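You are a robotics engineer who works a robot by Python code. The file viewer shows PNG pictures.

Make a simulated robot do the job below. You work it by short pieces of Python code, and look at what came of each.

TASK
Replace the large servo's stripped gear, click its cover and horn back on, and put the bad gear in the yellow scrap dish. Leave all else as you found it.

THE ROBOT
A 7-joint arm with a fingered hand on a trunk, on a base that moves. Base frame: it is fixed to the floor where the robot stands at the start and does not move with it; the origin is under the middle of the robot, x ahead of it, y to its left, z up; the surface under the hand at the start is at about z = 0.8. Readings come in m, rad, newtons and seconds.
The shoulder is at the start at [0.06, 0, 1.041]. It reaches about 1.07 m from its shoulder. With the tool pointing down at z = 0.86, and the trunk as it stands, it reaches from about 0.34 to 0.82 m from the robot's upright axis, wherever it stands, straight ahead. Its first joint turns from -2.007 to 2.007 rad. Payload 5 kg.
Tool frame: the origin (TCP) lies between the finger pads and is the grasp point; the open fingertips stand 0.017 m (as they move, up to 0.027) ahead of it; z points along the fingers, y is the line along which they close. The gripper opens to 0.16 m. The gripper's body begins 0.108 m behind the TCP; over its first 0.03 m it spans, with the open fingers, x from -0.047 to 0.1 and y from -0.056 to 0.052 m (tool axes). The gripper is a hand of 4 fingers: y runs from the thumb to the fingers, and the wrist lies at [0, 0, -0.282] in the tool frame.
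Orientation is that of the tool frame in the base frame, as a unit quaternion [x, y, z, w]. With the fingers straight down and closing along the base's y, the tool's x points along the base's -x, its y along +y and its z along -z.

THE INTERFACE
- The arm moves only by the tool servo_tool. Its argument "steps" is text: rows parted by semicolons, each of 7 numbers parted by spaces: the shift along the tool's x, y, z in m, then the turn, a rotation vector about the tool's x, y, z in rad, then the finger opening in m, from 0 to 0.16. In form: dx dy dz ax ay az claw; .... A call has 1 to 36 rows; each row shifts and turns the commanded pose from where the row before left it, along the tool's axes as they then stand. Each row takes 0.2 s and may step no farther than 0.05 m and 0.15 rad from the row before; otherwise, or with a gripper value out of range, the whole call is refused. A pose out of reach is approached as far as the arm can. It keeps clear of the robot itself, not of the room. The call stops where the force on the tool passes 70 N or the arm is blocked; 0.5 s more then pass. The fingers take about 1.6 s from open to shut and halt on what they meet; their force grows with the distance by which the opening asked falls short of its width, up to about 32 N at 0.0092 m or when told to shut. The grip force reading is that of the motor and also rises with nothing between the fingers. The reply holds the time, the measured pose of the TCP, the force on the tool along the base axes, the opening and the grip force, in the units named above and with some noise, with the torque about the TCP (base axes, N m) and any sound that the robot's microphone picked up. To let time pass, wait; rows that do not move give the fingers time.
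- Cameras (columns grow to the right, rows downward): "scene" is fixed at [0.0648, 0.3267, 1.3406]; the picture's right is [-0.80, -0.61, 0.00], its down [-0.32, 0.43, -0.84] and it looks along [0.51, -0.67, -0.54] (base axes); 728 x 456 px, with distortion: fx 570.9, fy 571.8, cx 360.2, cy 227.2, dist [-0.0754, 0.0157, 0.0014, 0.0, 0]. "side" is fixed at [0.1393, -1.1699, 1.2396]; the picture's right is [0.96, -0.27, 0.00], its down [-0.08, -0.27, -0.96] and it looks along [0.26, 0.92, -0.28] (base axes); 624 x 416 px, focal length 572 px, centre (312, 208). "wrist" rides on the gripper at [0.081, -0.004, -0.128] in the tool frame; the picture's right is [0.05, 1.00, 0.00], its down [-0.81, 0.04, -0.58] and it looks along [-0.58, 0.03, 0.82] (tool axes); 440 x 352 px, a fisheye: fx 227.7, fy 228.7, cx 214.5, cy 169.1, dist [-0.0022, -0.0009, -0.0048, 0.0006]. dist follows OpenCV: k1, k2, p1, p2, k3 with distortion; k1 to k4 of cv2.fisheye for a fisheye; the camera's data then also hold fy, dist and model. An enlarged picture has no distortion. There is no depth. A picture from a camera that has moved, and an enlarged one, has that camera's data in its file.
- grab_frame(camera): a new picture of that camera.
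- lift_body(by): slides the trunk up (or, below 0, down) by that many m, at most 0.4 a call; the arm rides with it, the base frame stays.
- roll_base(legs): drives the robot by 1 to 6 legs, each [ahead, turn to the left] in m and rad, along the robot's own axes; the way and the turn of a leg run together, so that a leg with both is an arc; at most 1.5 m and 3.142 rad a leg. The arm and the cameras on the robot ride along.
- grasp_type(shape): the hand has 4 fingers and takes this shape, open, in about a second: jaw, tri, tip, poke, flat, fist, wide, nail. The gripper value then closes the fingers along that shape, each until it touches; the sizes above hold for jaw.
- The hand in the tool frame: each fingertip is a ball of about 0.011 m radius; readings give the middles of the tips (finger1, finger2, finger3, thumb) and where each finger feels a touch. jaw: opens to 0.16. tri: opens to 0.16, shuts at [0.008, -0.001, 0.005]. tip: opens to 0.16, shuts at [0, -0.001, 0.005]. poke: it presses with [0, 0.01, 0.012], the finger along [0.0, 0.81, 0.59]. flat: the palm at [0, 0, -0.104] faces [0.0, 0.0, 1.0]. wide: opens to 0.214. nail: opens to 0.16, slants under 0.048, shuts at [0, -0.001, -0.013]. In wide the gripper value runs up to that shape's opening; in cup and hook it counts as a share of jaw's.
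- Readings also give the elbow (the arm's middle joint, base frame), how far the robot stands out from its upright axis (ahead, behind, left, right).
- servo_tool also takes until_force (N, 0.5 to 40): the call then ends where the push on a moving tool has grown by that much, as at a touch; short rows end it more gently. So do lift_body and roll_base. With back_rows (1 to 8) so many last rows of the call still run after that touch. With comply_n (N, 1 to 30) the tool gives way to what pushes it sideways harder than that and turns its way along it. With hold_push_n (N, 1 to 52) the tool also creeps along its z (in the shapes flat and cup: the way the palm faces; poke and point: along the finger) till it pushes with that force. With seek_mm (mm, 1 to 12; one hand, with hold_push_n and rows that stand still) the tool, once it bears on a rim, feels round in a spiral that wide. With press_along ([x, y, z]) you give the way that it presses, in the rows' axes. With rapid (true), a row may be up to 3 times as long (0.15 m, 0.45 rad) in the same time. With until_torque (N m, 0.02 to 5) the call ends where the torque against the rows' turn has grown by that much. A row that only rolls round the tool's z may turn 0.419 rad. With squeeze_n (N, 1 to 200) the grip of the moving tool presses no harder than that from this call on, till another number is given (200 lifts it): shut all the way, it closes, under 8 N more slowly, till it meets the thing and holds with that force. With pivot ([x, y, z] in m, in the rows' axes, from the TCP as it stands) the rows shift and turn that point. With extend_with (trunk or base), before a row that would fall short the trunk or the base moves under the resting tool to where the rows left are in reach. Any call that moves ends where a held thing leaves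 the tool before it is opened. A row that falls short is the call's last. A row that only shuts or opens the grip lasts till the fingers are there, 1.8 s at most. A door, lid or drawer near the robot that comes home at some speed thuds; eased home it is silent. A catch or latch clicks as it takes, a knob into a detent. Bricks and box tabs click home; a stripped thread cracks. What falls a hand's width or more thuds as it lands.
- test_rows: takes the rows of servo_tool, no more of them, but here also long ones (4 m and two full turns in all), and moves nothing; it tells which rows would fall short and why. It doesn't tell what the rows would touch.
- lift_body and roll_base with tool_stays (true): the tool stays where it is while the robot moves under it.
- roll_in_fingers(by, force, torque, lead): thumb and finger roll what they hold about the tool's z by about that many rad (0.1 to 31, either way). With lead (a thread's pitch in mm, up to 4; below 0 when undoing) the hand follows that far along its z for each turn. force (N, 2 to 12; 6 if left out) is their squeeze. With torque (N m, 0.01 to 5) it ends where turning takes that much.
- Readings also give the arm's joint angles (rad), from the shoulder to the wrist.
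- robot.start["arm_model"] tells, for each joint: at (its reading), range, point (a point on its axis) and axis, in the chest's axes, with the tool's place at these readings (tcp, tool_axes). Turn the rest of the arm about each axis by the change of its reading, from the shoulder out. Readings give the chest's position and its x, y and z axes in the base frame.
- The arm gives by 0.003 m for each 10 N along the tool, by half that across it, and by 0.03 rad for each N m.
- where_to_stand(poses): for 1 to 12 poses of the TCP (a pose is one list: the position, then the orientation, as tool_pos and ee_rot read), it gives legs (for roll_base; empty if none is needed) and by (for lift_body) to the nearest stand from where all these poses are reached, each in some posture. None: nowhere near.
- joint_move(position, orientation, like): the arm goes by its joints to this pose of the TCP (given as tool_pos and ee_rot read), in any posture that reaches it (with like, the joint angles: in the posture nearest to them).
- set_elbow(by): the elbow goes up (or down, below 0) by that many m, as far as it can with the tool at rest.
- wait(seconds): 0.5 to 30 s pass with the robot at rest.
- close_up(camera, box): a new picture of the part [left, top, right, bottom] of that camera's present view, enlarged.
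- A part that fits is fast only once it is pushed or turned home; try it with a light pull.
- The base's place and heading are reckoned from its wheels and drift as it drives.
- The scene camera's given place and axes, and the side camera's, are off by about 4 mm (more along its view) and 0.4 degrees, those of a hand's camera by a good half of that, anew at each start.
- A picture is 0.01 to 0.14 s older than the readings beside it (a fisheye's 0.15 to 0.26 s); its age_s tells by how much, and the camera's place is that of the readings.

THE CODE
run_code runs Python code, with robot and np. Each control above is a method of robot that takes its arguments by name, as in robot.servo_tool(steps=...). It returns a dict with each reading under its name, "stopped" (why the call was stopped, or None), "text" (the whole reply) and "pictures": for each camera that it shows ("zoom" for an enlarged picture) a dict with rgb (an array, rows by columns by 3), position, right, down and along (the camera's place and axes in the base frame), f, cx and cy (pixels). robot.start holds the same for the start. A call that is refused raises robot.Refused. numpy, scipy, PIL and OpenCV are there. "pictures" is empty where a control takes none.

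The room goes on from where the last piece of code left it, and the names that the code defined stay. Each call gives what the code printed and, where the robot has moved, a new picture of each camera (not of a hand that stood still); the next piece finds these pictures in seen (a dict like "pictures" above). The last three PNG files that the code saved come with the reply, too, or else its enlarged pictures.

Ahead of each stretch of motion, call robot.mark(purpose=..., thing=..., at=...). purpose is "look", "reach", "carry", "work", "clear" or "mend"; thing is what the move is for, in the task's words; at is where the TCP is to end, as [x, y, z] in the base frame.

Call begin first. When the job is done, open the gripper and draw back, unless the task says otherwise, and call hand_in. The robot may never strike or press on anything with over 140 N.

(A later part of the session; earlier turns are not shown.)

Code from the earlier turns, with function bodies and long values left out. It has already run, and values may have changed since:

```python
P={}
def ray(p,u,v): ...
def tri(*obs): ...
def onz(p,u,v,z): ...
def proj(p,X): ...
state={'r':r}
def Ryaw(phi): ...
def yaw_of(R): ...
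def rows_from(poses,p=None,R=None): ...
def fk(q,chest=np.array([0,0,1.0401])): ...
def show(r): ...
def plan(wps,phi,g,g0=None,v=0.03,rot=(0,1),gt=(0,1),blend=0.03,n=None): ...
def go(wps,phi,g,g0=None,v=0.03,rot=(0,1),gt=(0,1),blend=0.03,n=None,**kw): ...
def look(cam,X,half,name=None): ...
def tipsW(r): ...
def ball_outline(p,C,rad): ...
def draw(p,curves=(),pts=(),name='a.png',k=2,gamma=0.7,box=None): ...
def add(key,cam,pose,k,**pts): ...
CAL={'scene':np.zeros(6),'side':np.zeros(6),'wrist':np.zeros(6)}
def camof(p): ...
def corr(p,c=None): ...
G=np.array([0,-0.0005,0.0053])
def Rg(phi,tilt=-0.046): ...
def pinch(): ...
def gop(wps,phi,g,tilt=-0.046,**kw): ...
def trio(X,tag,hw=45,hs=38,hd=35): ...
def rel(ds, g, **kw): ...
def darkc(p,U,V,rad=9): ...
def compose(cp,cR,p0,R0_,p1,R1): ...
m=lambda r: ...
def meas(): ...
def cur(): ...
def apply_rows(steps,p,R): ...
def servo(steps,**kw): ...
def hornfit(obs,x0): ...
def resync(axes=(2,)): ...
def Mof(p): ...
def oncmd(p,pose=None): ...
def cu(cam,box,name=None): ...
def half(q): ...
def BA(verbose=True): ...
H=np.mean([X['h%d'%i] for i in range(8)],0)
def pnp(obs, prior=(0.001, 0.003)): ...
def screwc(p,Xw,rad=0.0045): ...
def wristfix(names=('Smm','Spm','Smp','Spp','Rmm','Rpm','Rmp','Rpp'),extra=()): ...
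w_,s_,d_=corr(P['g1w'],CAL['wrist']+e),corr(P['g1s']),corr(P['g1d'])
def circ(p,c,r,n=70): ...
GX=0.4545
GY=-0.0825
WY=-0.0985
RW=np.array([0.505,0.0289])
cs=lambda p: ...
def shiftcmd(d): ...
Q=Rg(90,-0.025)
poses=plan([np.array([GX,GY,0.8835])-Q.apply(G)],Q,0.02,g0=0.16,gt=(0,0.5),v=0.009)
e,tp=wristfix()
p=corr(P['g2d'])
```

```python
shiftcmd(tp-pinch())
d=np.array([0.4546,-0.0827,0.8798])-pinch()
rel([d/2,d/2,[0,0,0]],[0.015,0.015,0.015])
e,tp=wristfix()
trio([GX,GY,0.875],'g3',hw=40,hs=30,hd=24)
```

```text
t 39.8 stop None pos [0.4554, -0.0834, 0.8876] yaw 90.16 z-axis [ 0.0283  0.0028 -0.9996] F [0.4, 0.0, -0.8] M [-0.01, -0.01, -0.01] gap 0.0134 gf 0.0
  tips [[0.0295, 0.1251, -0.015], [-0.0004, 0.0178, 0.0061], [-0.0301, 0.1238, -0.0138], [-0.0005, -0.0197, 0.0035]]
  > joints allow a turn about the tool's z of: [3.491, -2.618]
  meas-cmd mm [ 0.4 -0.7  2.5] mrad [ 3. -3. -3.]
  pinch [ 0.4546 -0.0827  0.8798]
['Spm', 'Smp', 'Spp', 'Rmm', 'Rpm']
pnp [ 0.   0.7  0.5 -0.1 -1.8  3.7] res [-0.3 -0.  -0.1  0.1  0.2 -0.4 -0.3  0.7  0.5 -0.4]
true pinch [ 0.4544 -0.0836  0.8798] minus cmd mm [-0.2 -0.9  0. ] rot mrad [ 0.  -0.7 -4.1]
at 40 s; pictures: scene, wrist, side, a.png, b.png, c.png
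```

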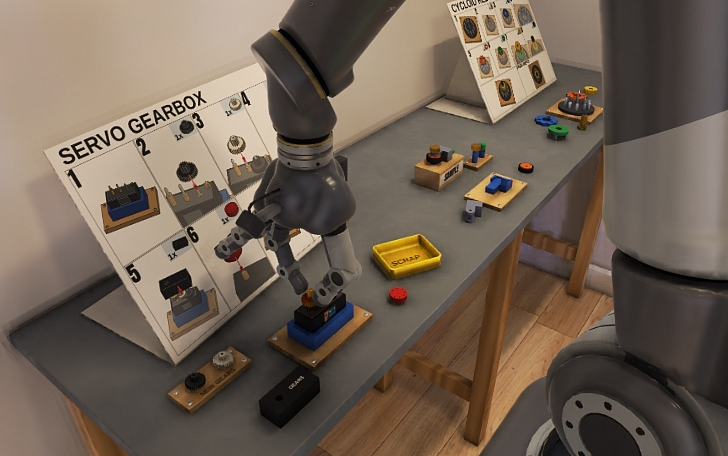

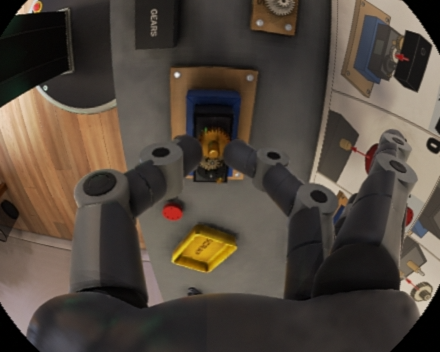

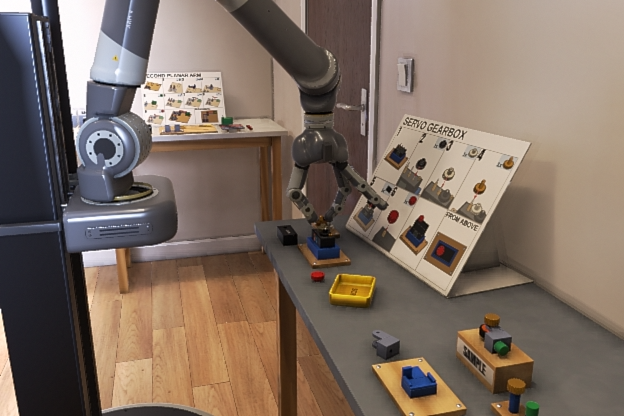

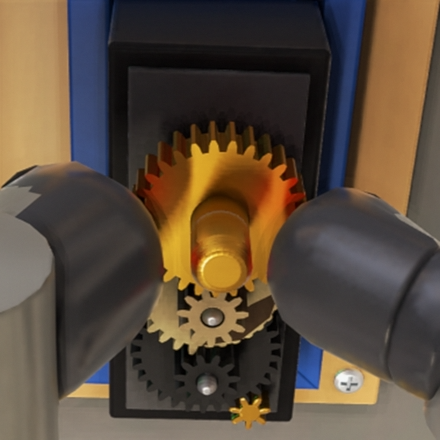

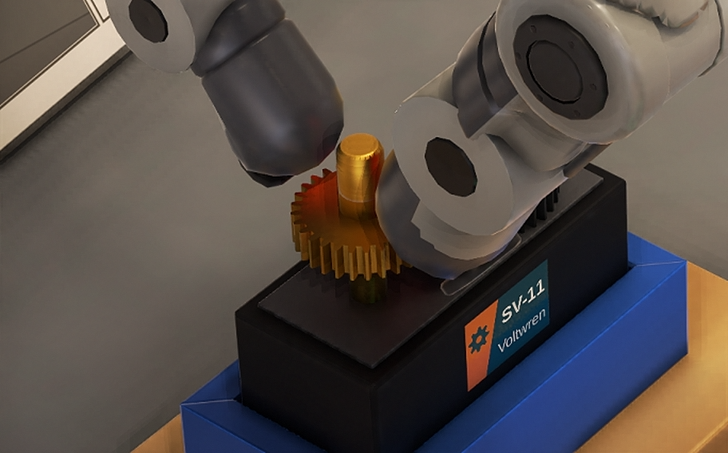

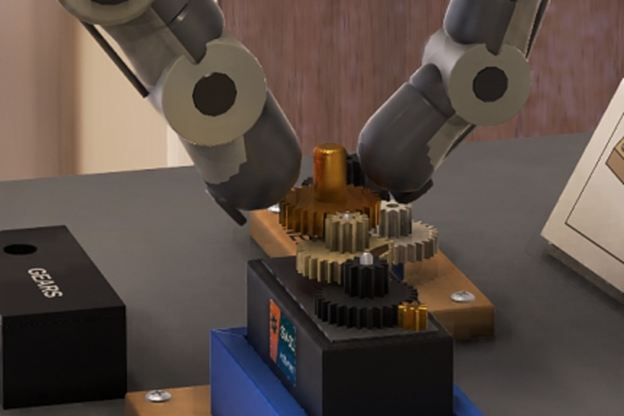

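```python
shiftcmd([0,-0.0007,0])
rel([[0.0002,0.0006,-0.0003],[0,0,0],[0,0,0],[0,0,0]],[0.011,0,0,0],squeeze_n=7)
e,tp=wristfix()
trio([GX,GY,0.875],'g4',hw=40,hs=30,hd=24)
```

```text
t 41.3 stop None pos [0.4559, -0.083, 0.8889] yaw 90.16 z-axis [ 0.0283  0.0028 -0.9996] F [-0.8, -0.2, 0.7] M [0.0, 0.01, -0.01] gap 0.0048 gf 7.2
  tips [[0.03, 0.1062, -0.0003], [-0.0004, 0.0114, 0.006], [-0.0301, 0.1082, -0.0017], [-0.0003, -0.0153, 0.0035]]
  > mean force: [0.06, -0.2, -0.2]
  > touch: [-, [-0.0001, 0.0062, 0.0104], -, [-0.0005, -0.0058, 0.0069]]
  > joints allow a turn about the tool's z of: [3.491, -2.618]
  meas-cmd mm [ 0.7 -0.2  4.1] mrad [ 3. -3. -3.]
  pinch [ 0.4548 -0.0828  0.8795]
['Smp', 'Spp', 'Rmm', 'Rpm']
pnp [ 0.5  0.1 -0.   0.  -0.7  3.7] res [-0.4 -0.2  0.3 -0.3 -0.2  0.8  0.4 -0.2]
true pinch [ 0.4553 -0.0829  0.8796] minus cmd mm [ 0.5 -0.1  0.1] rot mrad [ 0.2 -1.6 -3.4]
at 41 s; pictures: scene, wrist, side, a.png, b.png, c.png
```

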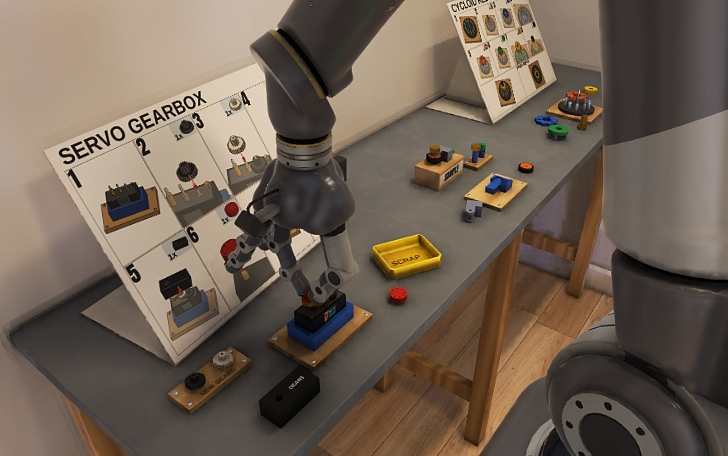

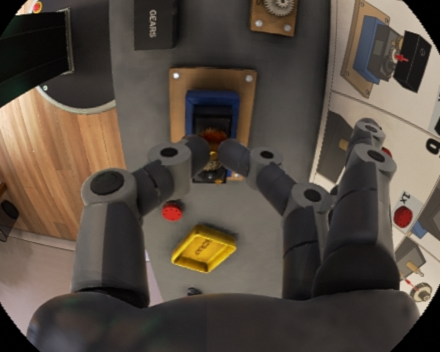

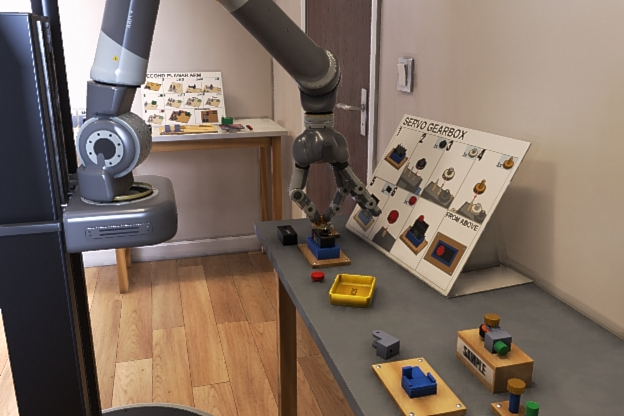

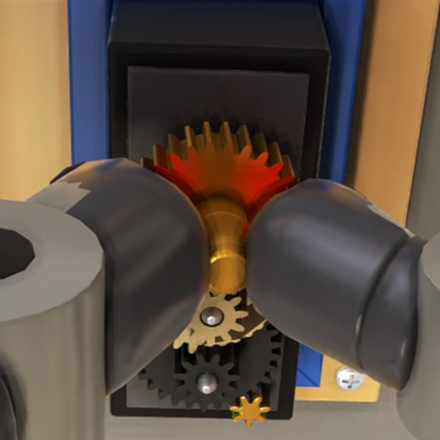

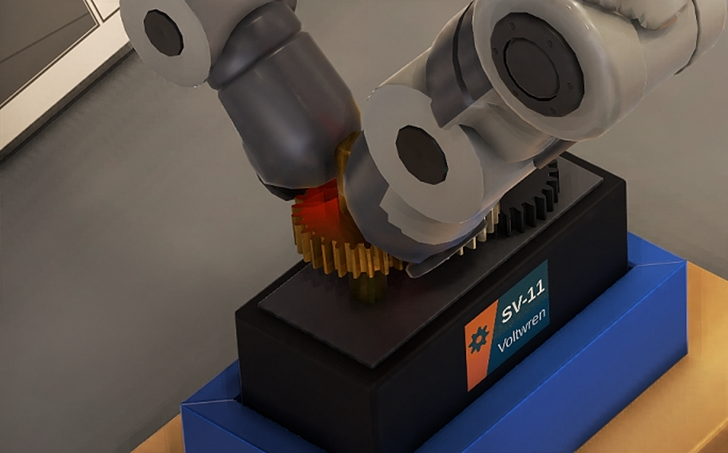

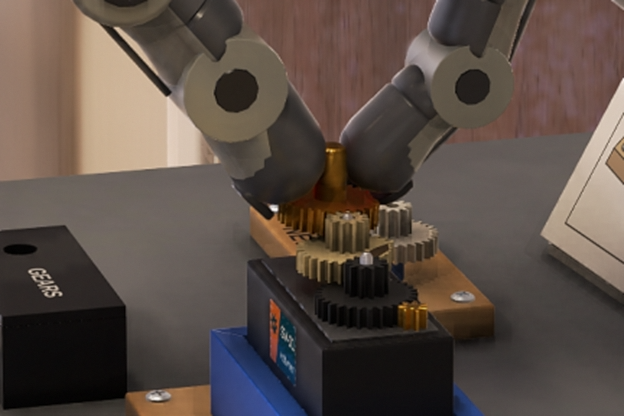

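```python
state['gold_grip']=cur()
robot.mark(purpose='carry',thing='gold output gear',at=[0.445,-0.185,0.823])
rel([[0,0,0.002]]*3+[[0,0,0.003]]*5,0,until_force=8)
trio([GX,GY,0.88],'g5',hw=45,hs=34,hd=26)
draw(P['g5s'],name='b.png');draw(P['g5d'],name='c.png')
```

```text
t 43.4 stop None pos [0.4575, -0.0817, 0.9092] yaw 90.16 z-axis [ 0.0269  0.0014 -0.9996] F [0.5, -1.4, -1.1] M [-0.01, 0.02, 0.0] gap 0.0048 gf 7.2
  tips [[0.0305, 0.1033, 0.0005], [-0.0004, 0.0114, 0.006], [-0.0301, 0.1082, -0.0017], [-0.0003, -0.0153, 0.0035]]
  > touch: [-, [-0.0009, 0.0065, 0.0097], -, [-0.0011, -0.0058, 0.0071]]
  > joints allow a turn about the tool's z of: [3.491, -2.618]
  meas-cmd mm [2.3 1.1 3.4] mrad [ 1. -2. -3.]
  pinch [ 0.4548 -0.0828  0.9005]
at 43 s; pictures: scene, wrist, side, a.png, b.png, c.png
```

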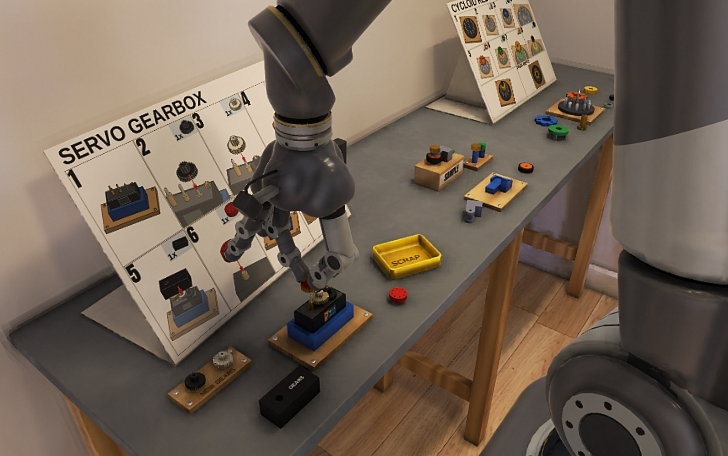

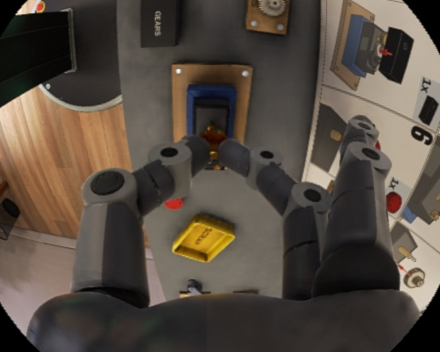

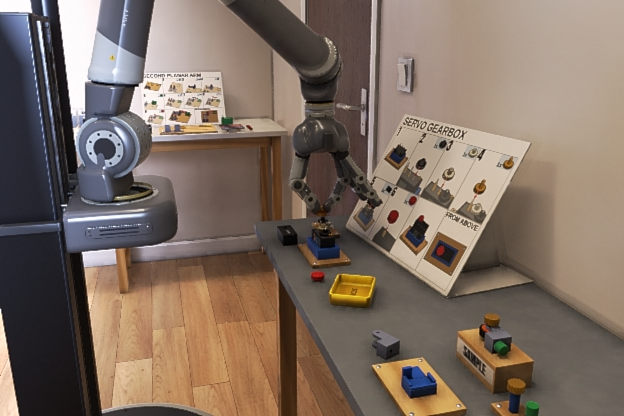

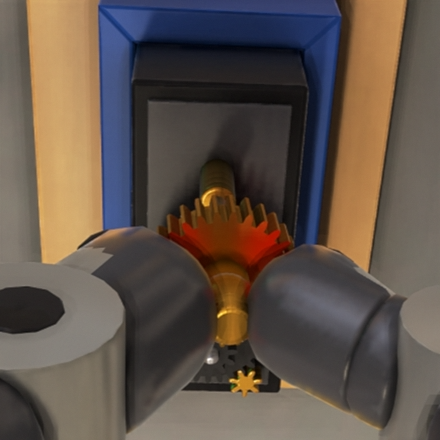

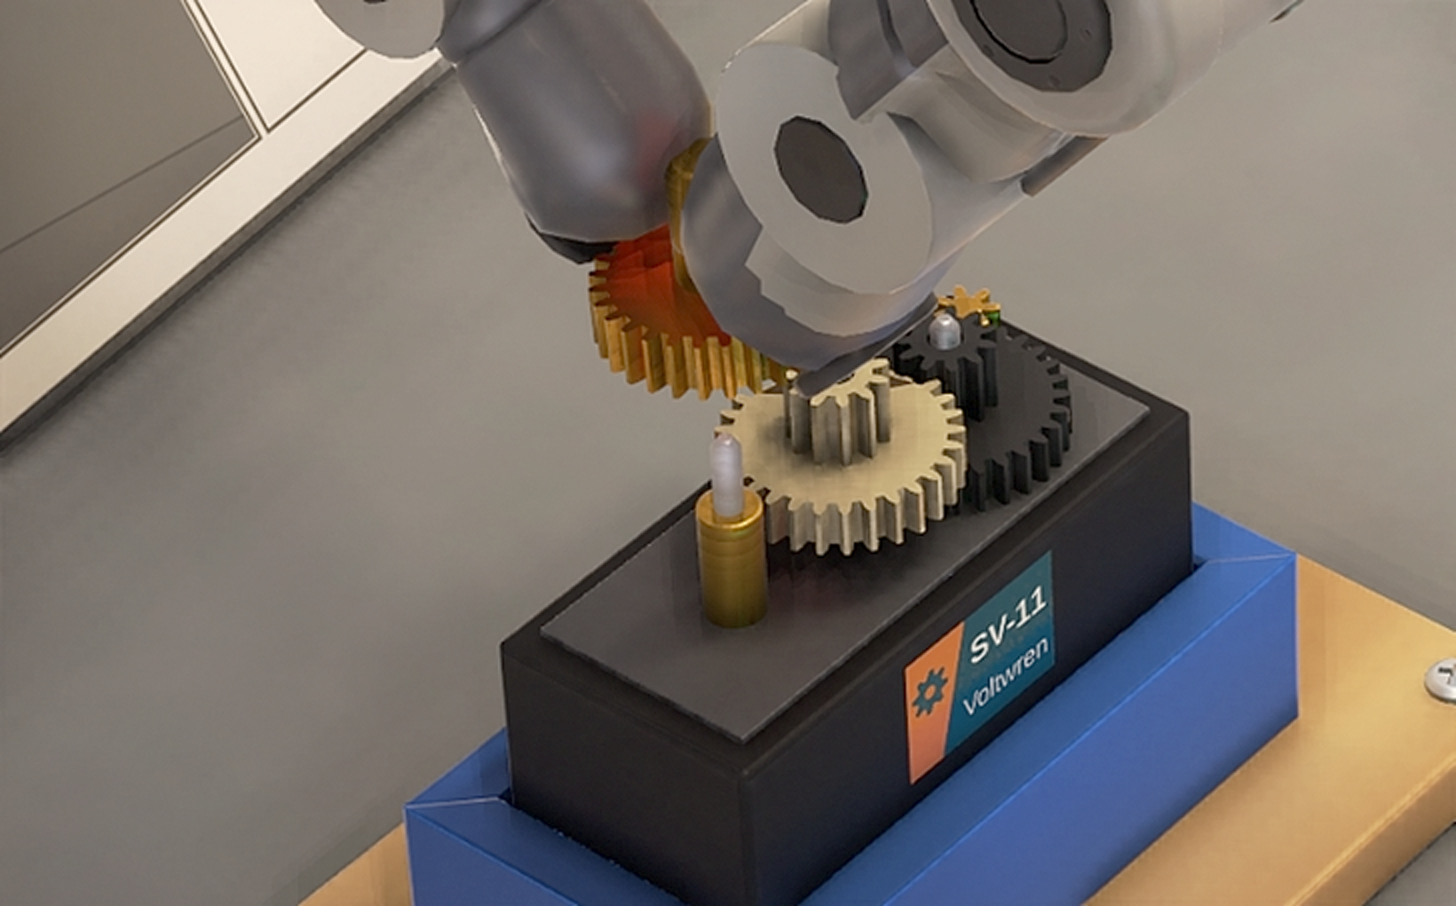

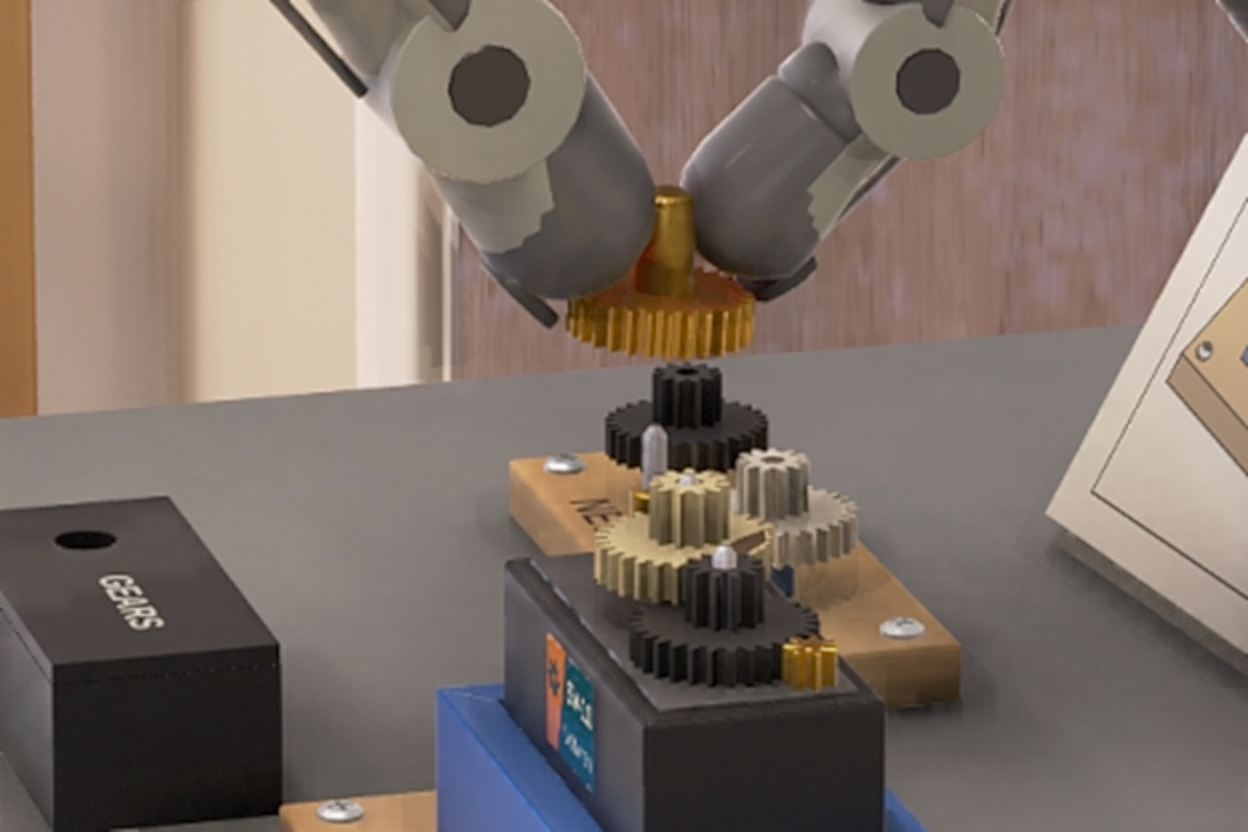

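```python
GP=np.array([0.430,-0.184])
gop([[0.450,-0.10,0.908],[*GP,0.90],[*GP,0.822]],90,0,tilt=-0.10,v=0.024,blend=0.022)
r=rel([[0,0,-0.0015]]*8,0,until_force=1.5)
trio([*GP,0.81],'g6',hw=45,hs=34,hd=26)
e,tp=wristfix()
draw(P['g6w'],name='a.png');draw(P['g6s'],name='b.png');draw(P['g6d'],name='c.png')
```

```text
t 45.9 stop None pos [0.432, -0.1857, 0.8287] yaw 89.92 z-axis [ 9.880e-02  1.000e-04 -9.951e-01] F [0.0, -0.4, -0.1] M [-0.02, -0.01, -0.03] gap 0.0049 gf 6.8
  tips [[0.0302, 0.1017, 0.0037], [-0.0004, 0.0114, 0.006], [-0.0301, 0.1062, -0.0002], [-0.0003, -0.0153, 0.0035]]
  > touch: [-, [-0.0001, 0.0065, 0.0105], -, [-0.0012, -0.006, 0.0068]]
  > joints allow a turn about the tool's z of: [5.76, -3.142]
  meas-cmd mm [ 2.  -1.7  1.4] mrad [-0.  1.  1.]
  pinch [ 0.43  -0.184  0.822]
t 47.8 stop stopped in row 7: the force on the tool changed by as much as was asked; the commanded pose now lies on the row's line, as far along as the tool got pos [0.431, -0.1847, 0.8227] yaw 89.92 z-axis [ 9.880e-02  1.000e-04 -9.951e-01] F [-0.2, 1.0, 0.7] M [0.0, 0.04, -0.03] gap 0.005 gf 7.1
  tips [[0.0302, 0.1017, 0.0037], [-0.0004, 0.0114, 0.006], [-0.0301, 0.1062, -0.0002], [-0.0003, -0.0153, 0.0035]]
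  > touch: [-, [0.0005, 0.0067, 0.0103], -, [-0.0009, -0.0071, 0.0077]]
  > joints allow a turn about the tool's z of: [5.76, -3.142]
  > stopped in row 7: the force on the tool changed by as much as was asked; the commanded pose now lies on the row's line, as far along as the tool got
  !! command pose needs resync
  meas-cmd mm [ 1.  -0.7  7.4] mrad [-0.  1.  1.]
  pinch [ 0.43  -0.184  0.81 ]
['Smm']
pnp [ 1.   3.   0.9 -4.1  1.4  0.1] res [0.  0.1]
true pinch [ 0.4313 -0.1875  0.8115] minus cmd mm [ 1.3 -3.5  1.5] rot mrad [-4.1 -1.4  0.3]
at 48 s; pictures: scene, wrist, side, a.png, b.png, c.png
```

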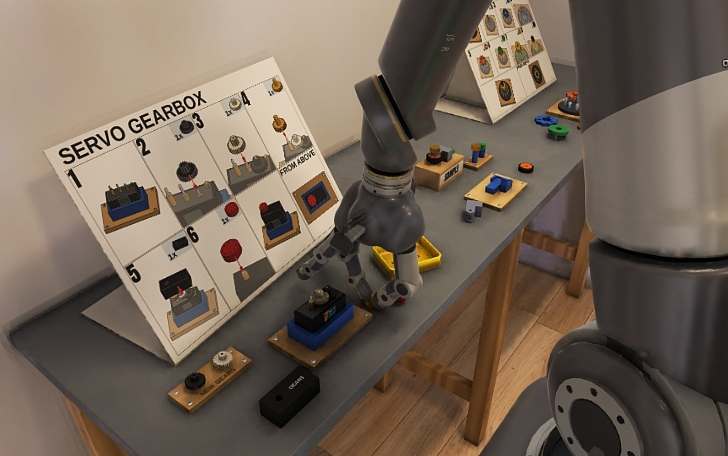

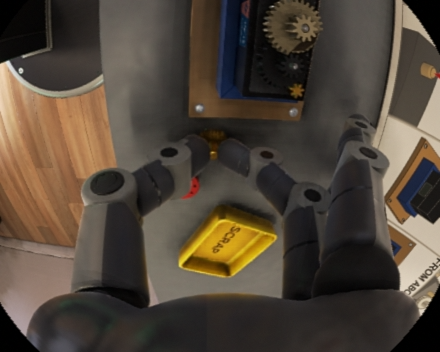

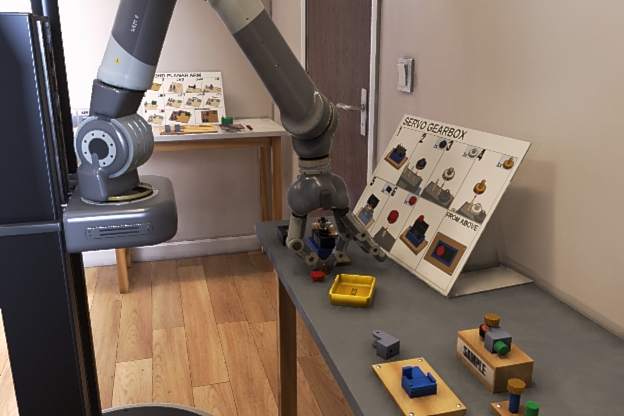

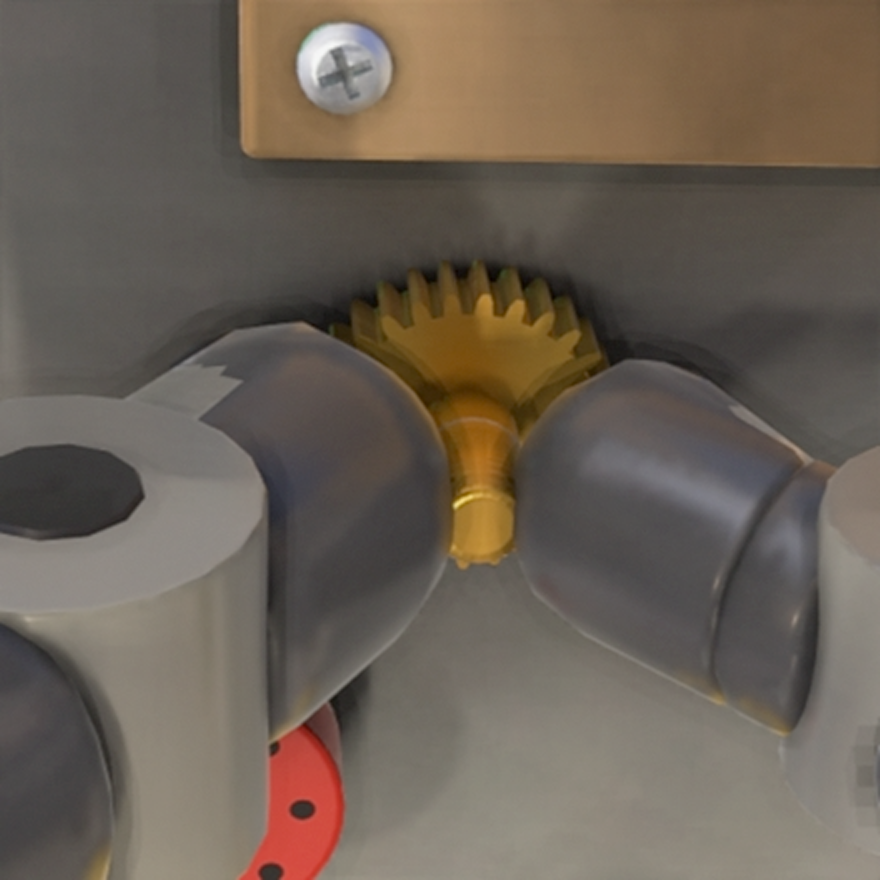

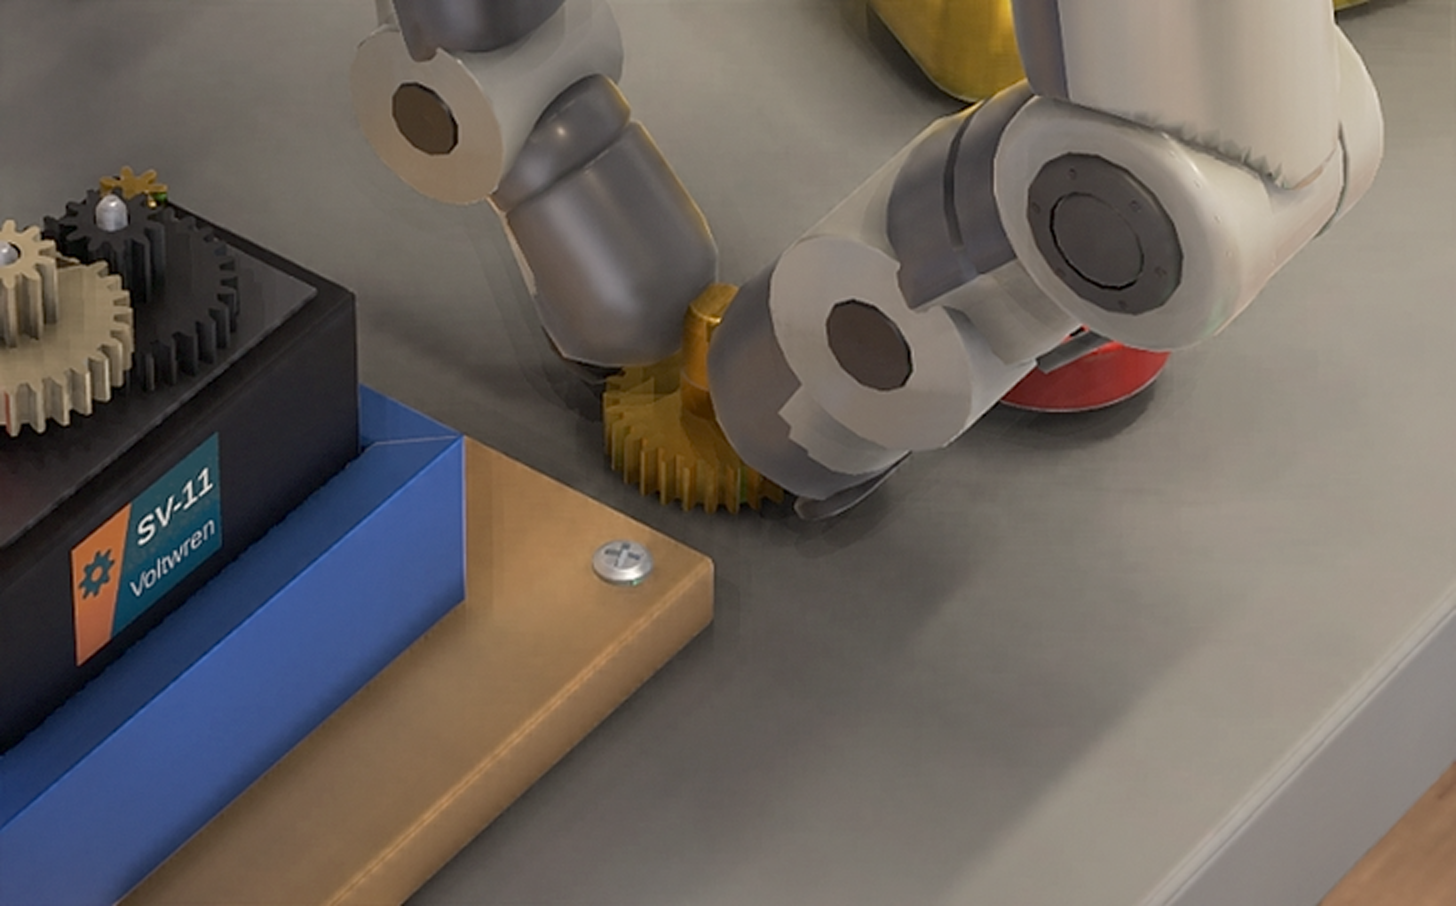

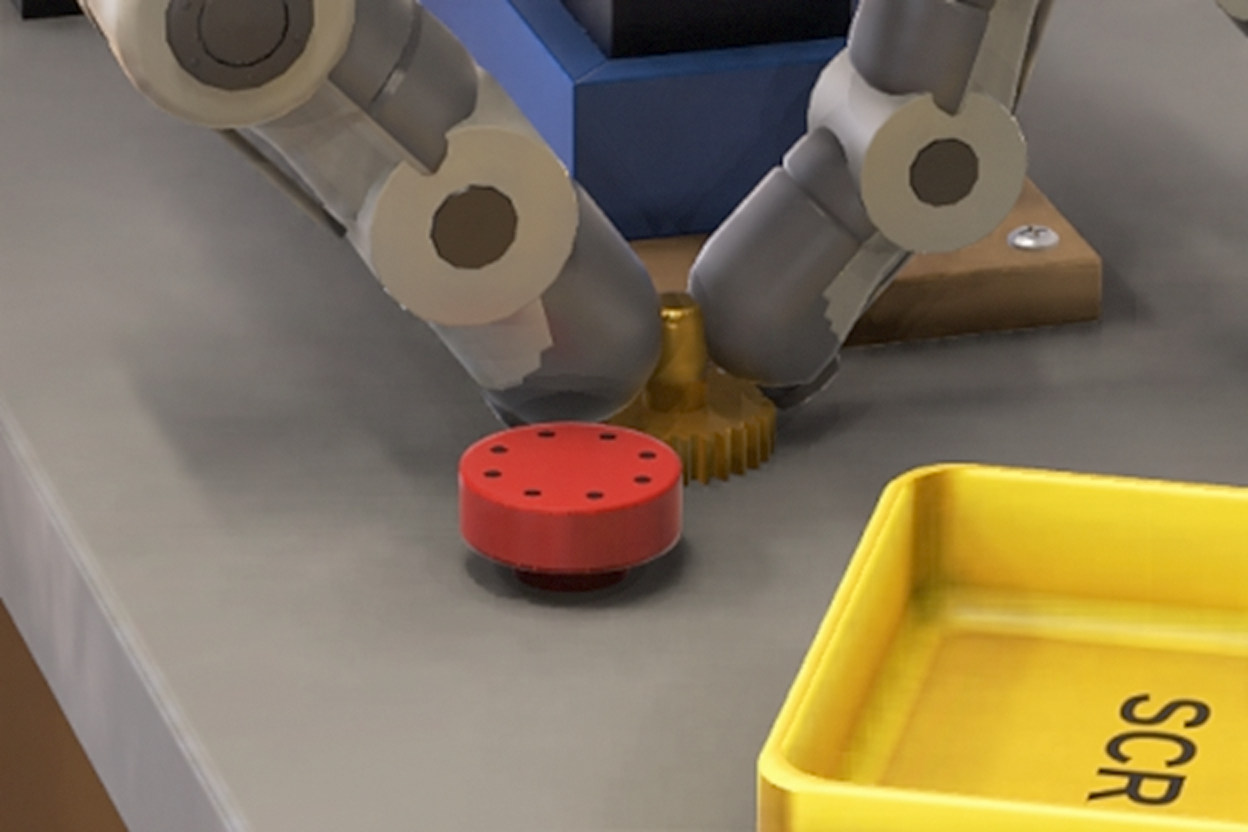

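```python
p_,R_=cur();shiftcmd([0,0,0.8158-pinch()[2]]);state['gold_place']=cur()
robot.mark(purpose='clear',thing='gold output gear',at=[*GP,0.89])
rel([[0,0,0],[0,0,0.0005],[0,0,0.001],[0,0,0.002]],[0.007,0.011,0.015,0.02])
robot.mark(purpose='reach',thing='stripped white gear',at=[GX,WY,0.867])
gop([[*GP,0.90],[GX,WY,0.905],[GX,WY,0.866]],84,0.034,g0=0.02,gt=(0.1,0.5),rot=(0.15,0.8),tilt=-0.046,v=0.026,blend=0.02)
e,tp=wristfix()
trio([GX,WY,0.863],'w4',hw=45,hs=32,hd=26)
```

```text
t 49.3 stop None pos [0.4306, -0.1839, 0.8268] yaw 89.85 z-axis [ 0.0989  0.003  -0.9951] F [-0.5, -0.5, 0.0] M [0.04, 0.04, -0.01] gap 0.0202 gf 0.0
  tips [[0.0303, 0.1179, -0.0091], [0.0, 0.0196, 0.0052], [-0.0301, 0.1188, -0.0106], [0.0003, -0.0223, 0.0039]]
  > joints allow a turn about the tool's z of: [5.76, -3.142]
  meas-cmd mm [0.6 0.1 2.2] mrad [3. 1. 3.]
  pinch [ 0.43   -0.184   0.8193]
t 51.7 stop None pos [0.4576, -0.0986, 0.872] yaw 83.84 z-axis [ 0.0464  0.0067 -0.9989] F [-0.9, -0.2, 0.2] M [0.02, -0.03, 0.02] gap 0.0335 gf 0.2
  tips [[0.03, 0.1248, -0.0147], [0.0004, 0.0272, 0.0059], [-0.0303, 0.1248, -0.0152], [0.0, -0.0281, 0.0043]]
  > joints allow a turn about the tool's z of: [3.665, -2.443]
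  meas-cmd mm [ 2.9 -0.1  0.7] mrad [ 2. -1.  3.]
  pinch [ 0.4545 -0.0985  0.866 ]
['Smp', 'Spp', 'Rmm', 'Rpm']
pnp [ 0.8  3.2 -3.8 -2.2  3.2  0.8] res [-0.6 -0.2  0.6  0.3 -0.1  0.5  0.2 -0.5]
true pinch [ 0.4556 -0.099   0.8711] minus cmd mm [ 1.1 -0.5  5.2] rot mrad [-1.8 -3.4  1.1]
at 52 s; pictures: scene, wrist, side, a.png, b.png, c.png
```

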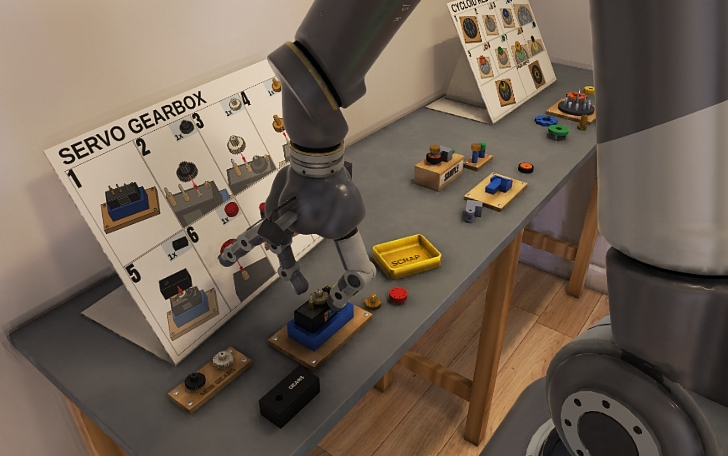

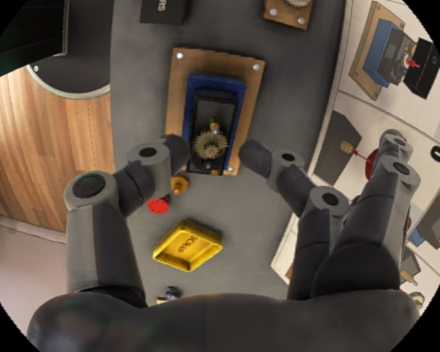

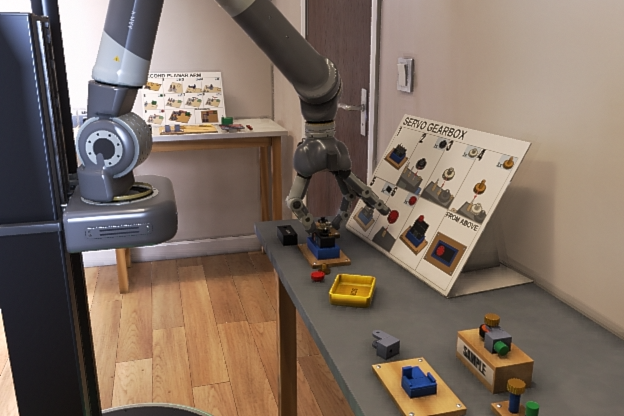

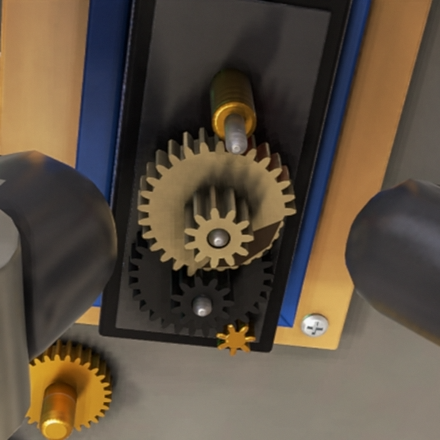

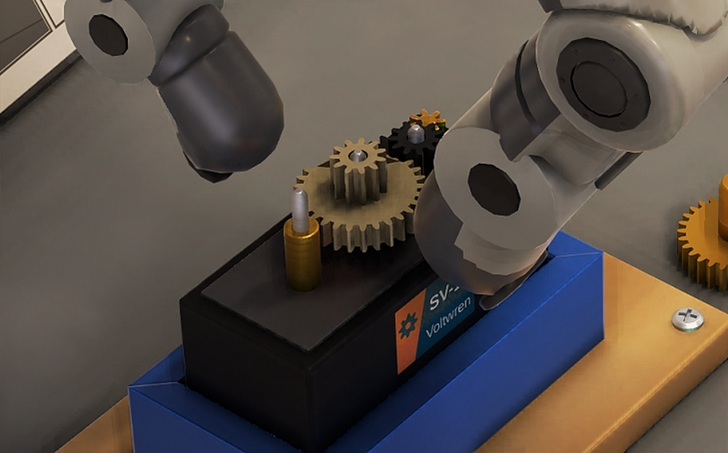

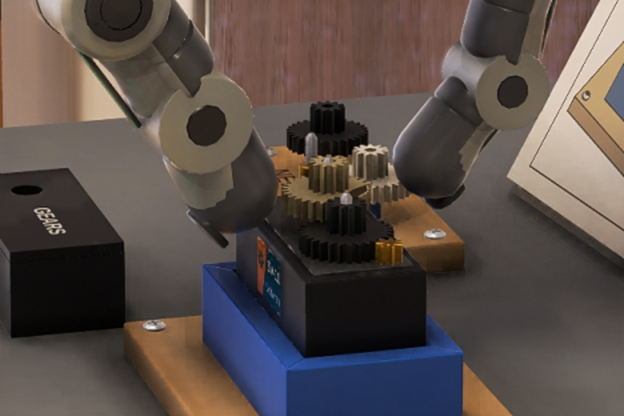

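```python
shiftcmd([0.0013,-0.0003,-0.0003])
d=np.array([GX,WY,0.8618])-pinch()
rel([d/2,d/2,[0,0,0],[0,0,0]],[0.030]*4)
e,tp=wristfix()
trio([GX,WY,0.863],'w5',hw=45,hs=32,hd=26)
```

```text
t 52.9 stop None pos [0.4537, -0.0976, 0.87] yaw 83.84 z-axis [ 0.0492  0.0069 -0.9988] F [-0.4, -0.1, -0.7] M [0.01, -0.01, -0.03] gap 0.03 gf 0.0
  tips [[0.03, 0.1248, -0.0147], [0.0001, 0.0263, 0.0062], [-0.0296, 0.1226, -0.0129], [0.0004, -0.0285, 0.0049]]
  > mean force: [0.25, 0.02, -0.24]
  > joints allow a turn about the tool's z of: [3.665, -3.142]
  meas-cmd mm [-1.1  0.9  2.9] mrad [ 2. -3.  3.]
  pinch [ 0.4545 -0.0985  0.8618]
['Spm', 'Smp', 'Spp', 'Rmm', 'Rpm']
pnp [-0.5 -0.3 -0.1 -0.4 -0.  -0.7] res [-0.1  0.  -0.2 -0.1  0.4 -0.1 -0.4  0.4  0.2 -0.3]
true pinch [ 0.454  -0.0983  0.8617] minus cmd mm [-0.5  0.2 -0.1] rot mrad [-0.5  0.4  0.5]
at 53 s; pictures: scene, wrist, side, a.png, b.png, c.png
```

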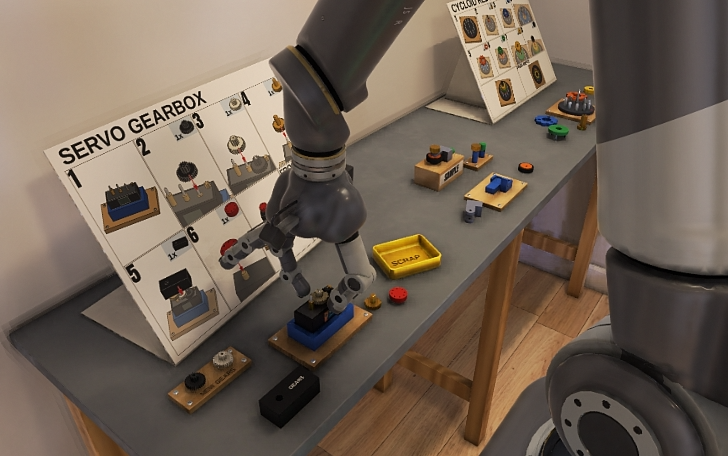

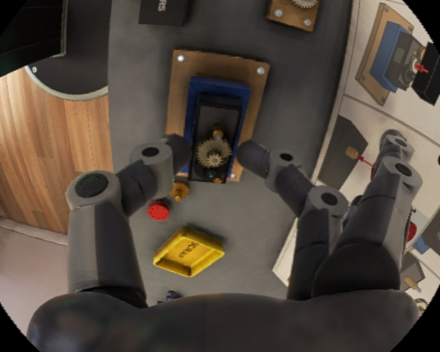

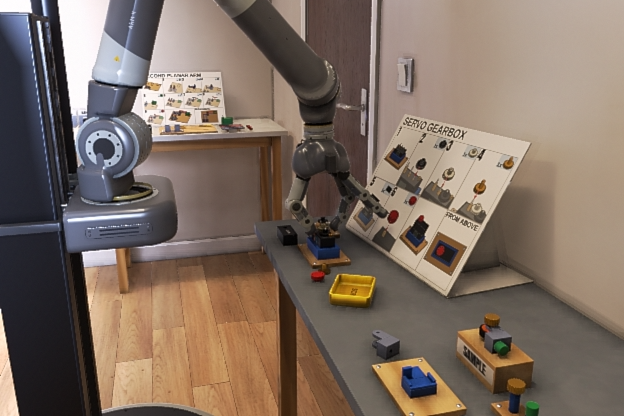

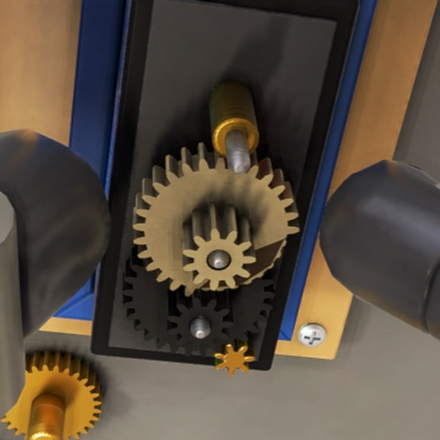

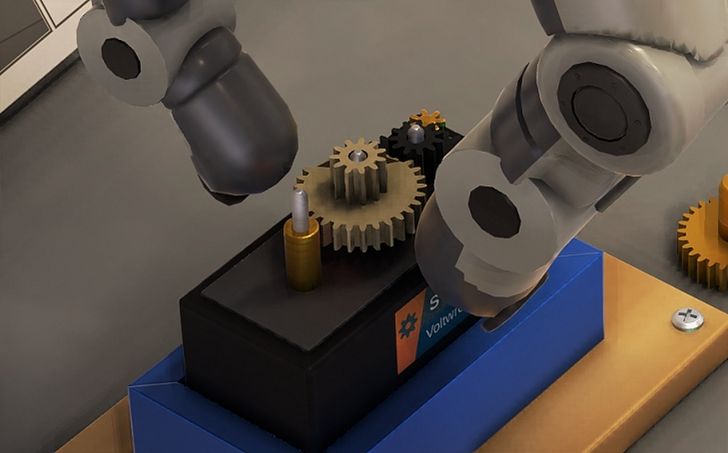

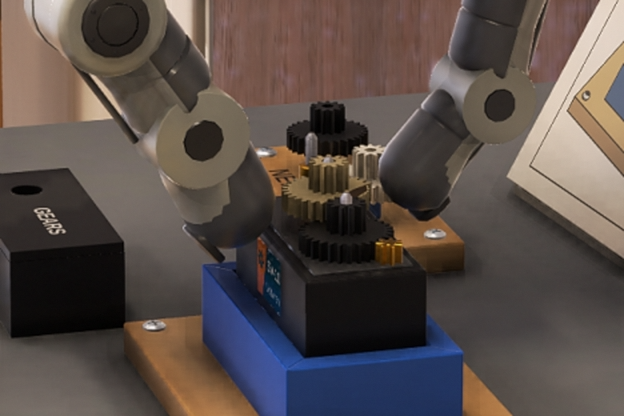

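```python
R_=cur()[1];tcp=tp-R_.apply(G)
P['z3']=look('side',[GX,WY,0.86],16);p=corr(P['z3'])
Tt=tcp+R_.apply(np.array([[0,0.026,0.0062],[0,-0.0283,0.004]]))
draw(p,[ball_outline(p,Tt[0],0.011),ball_outline(p,Tt[1],0.013),circ(p,[GX,WY,0.863],0.0122),circ(p,[GX,WY,0.8583],0.0122)],[proj(p,tcp+R_.apply([s_x,-0.0325,0.0192])) for s_x in(-0.005,0,0.005)]+[proj(p,Tt[0]),proj(p,Tt[1])],name='a.png',gamma=0.6)
p=corr(P['w5s']);draw(p,[ball_outline(p,Tt[0],0.011),ball_outline(p,Tt[1],0.013)],[proj(p,tcp+R_.apply([s_x,-0.0325,0.0192])) for s_x in(-0.005,0,0.005)],name='b.png',gamma=0.6)
```

```text
at 53 s; pictures: a.png, b.png
```

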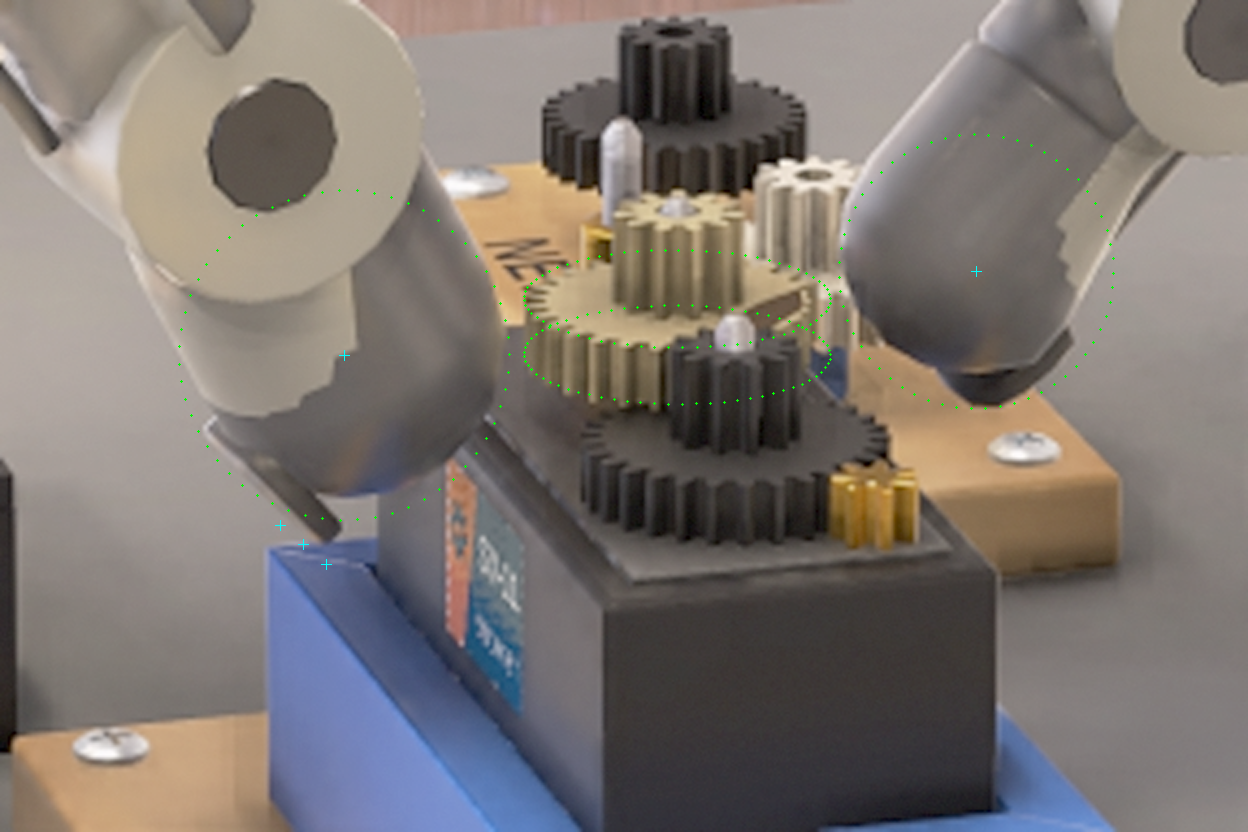

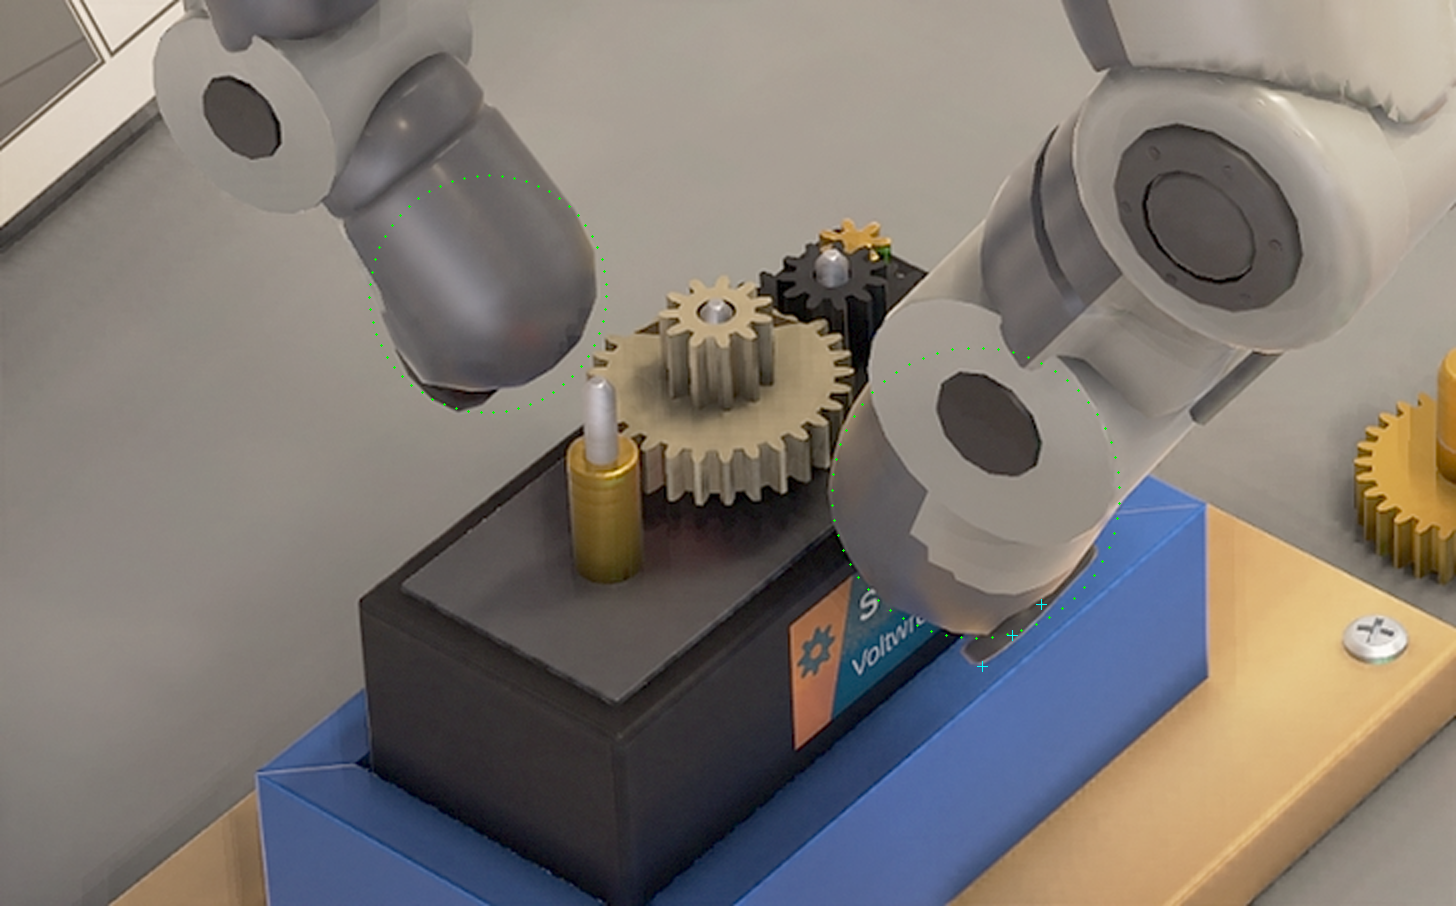

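```python
rel([[0.0004,0,-0.0012],[0,0,0],[0,0,0],[0,0,0]],[0.0265,0,0,0],squeeze_n=7)
state['white_grip']=cur()
e,tp=wristfix()
trio([GX,WY,0.863],'w6',hw=40,hs=32,hd=22)
```

```text
t 54.8 stop None pos [0.4543, -0.0981, 0.8673] yaw 83.84 z-axis [ 0.0492  0.0069 -0.9988] F [0.2, 0.4, 1.0] M [0.01, 0.0, 0.0] gap 0.0182 gf 6.9
  tips [[0.0295, 0.1043, 0.0011], [0.0006, 0.0193, 0.0056], [-0.0294, 0.104, -0.0003], [-0.0002, -0.0205, 0.0047]]
  > mean force: [-0.15, 0.1, -0.04]
  > touch: [-, [-0.0013, 0.0109, 0.0061], -, [0.0008, -0.011, 0.0044]]
  > joints allow a turn about the tool's z of: [5.76, -3.142]
  meas-cmd mm [-0.9  0.4  1.4] mrad [ 2. -3.  3.]
  pinch [ 0.4549 -0.0985  0.8606]
['Spm', 'Smp', 'Spp', 'Rmm', 'Rpm']
pnp [-0.7 -0.5  0.2 -0.5 -0.4 -0.6] res [-0.2  0.  -0.1 -0.2  0.6 -0.1 -0.6  0.6  0.3 -0.5]
true pinch [ 0.4541 -0.0984  0.8601] minus cmd mm [-0.8  0.1 -0.5] rot mrad [-0.6  0.6  0.3]
at 55 s; pictures: scene, wrist, side, a.png, b.png, c.png
```

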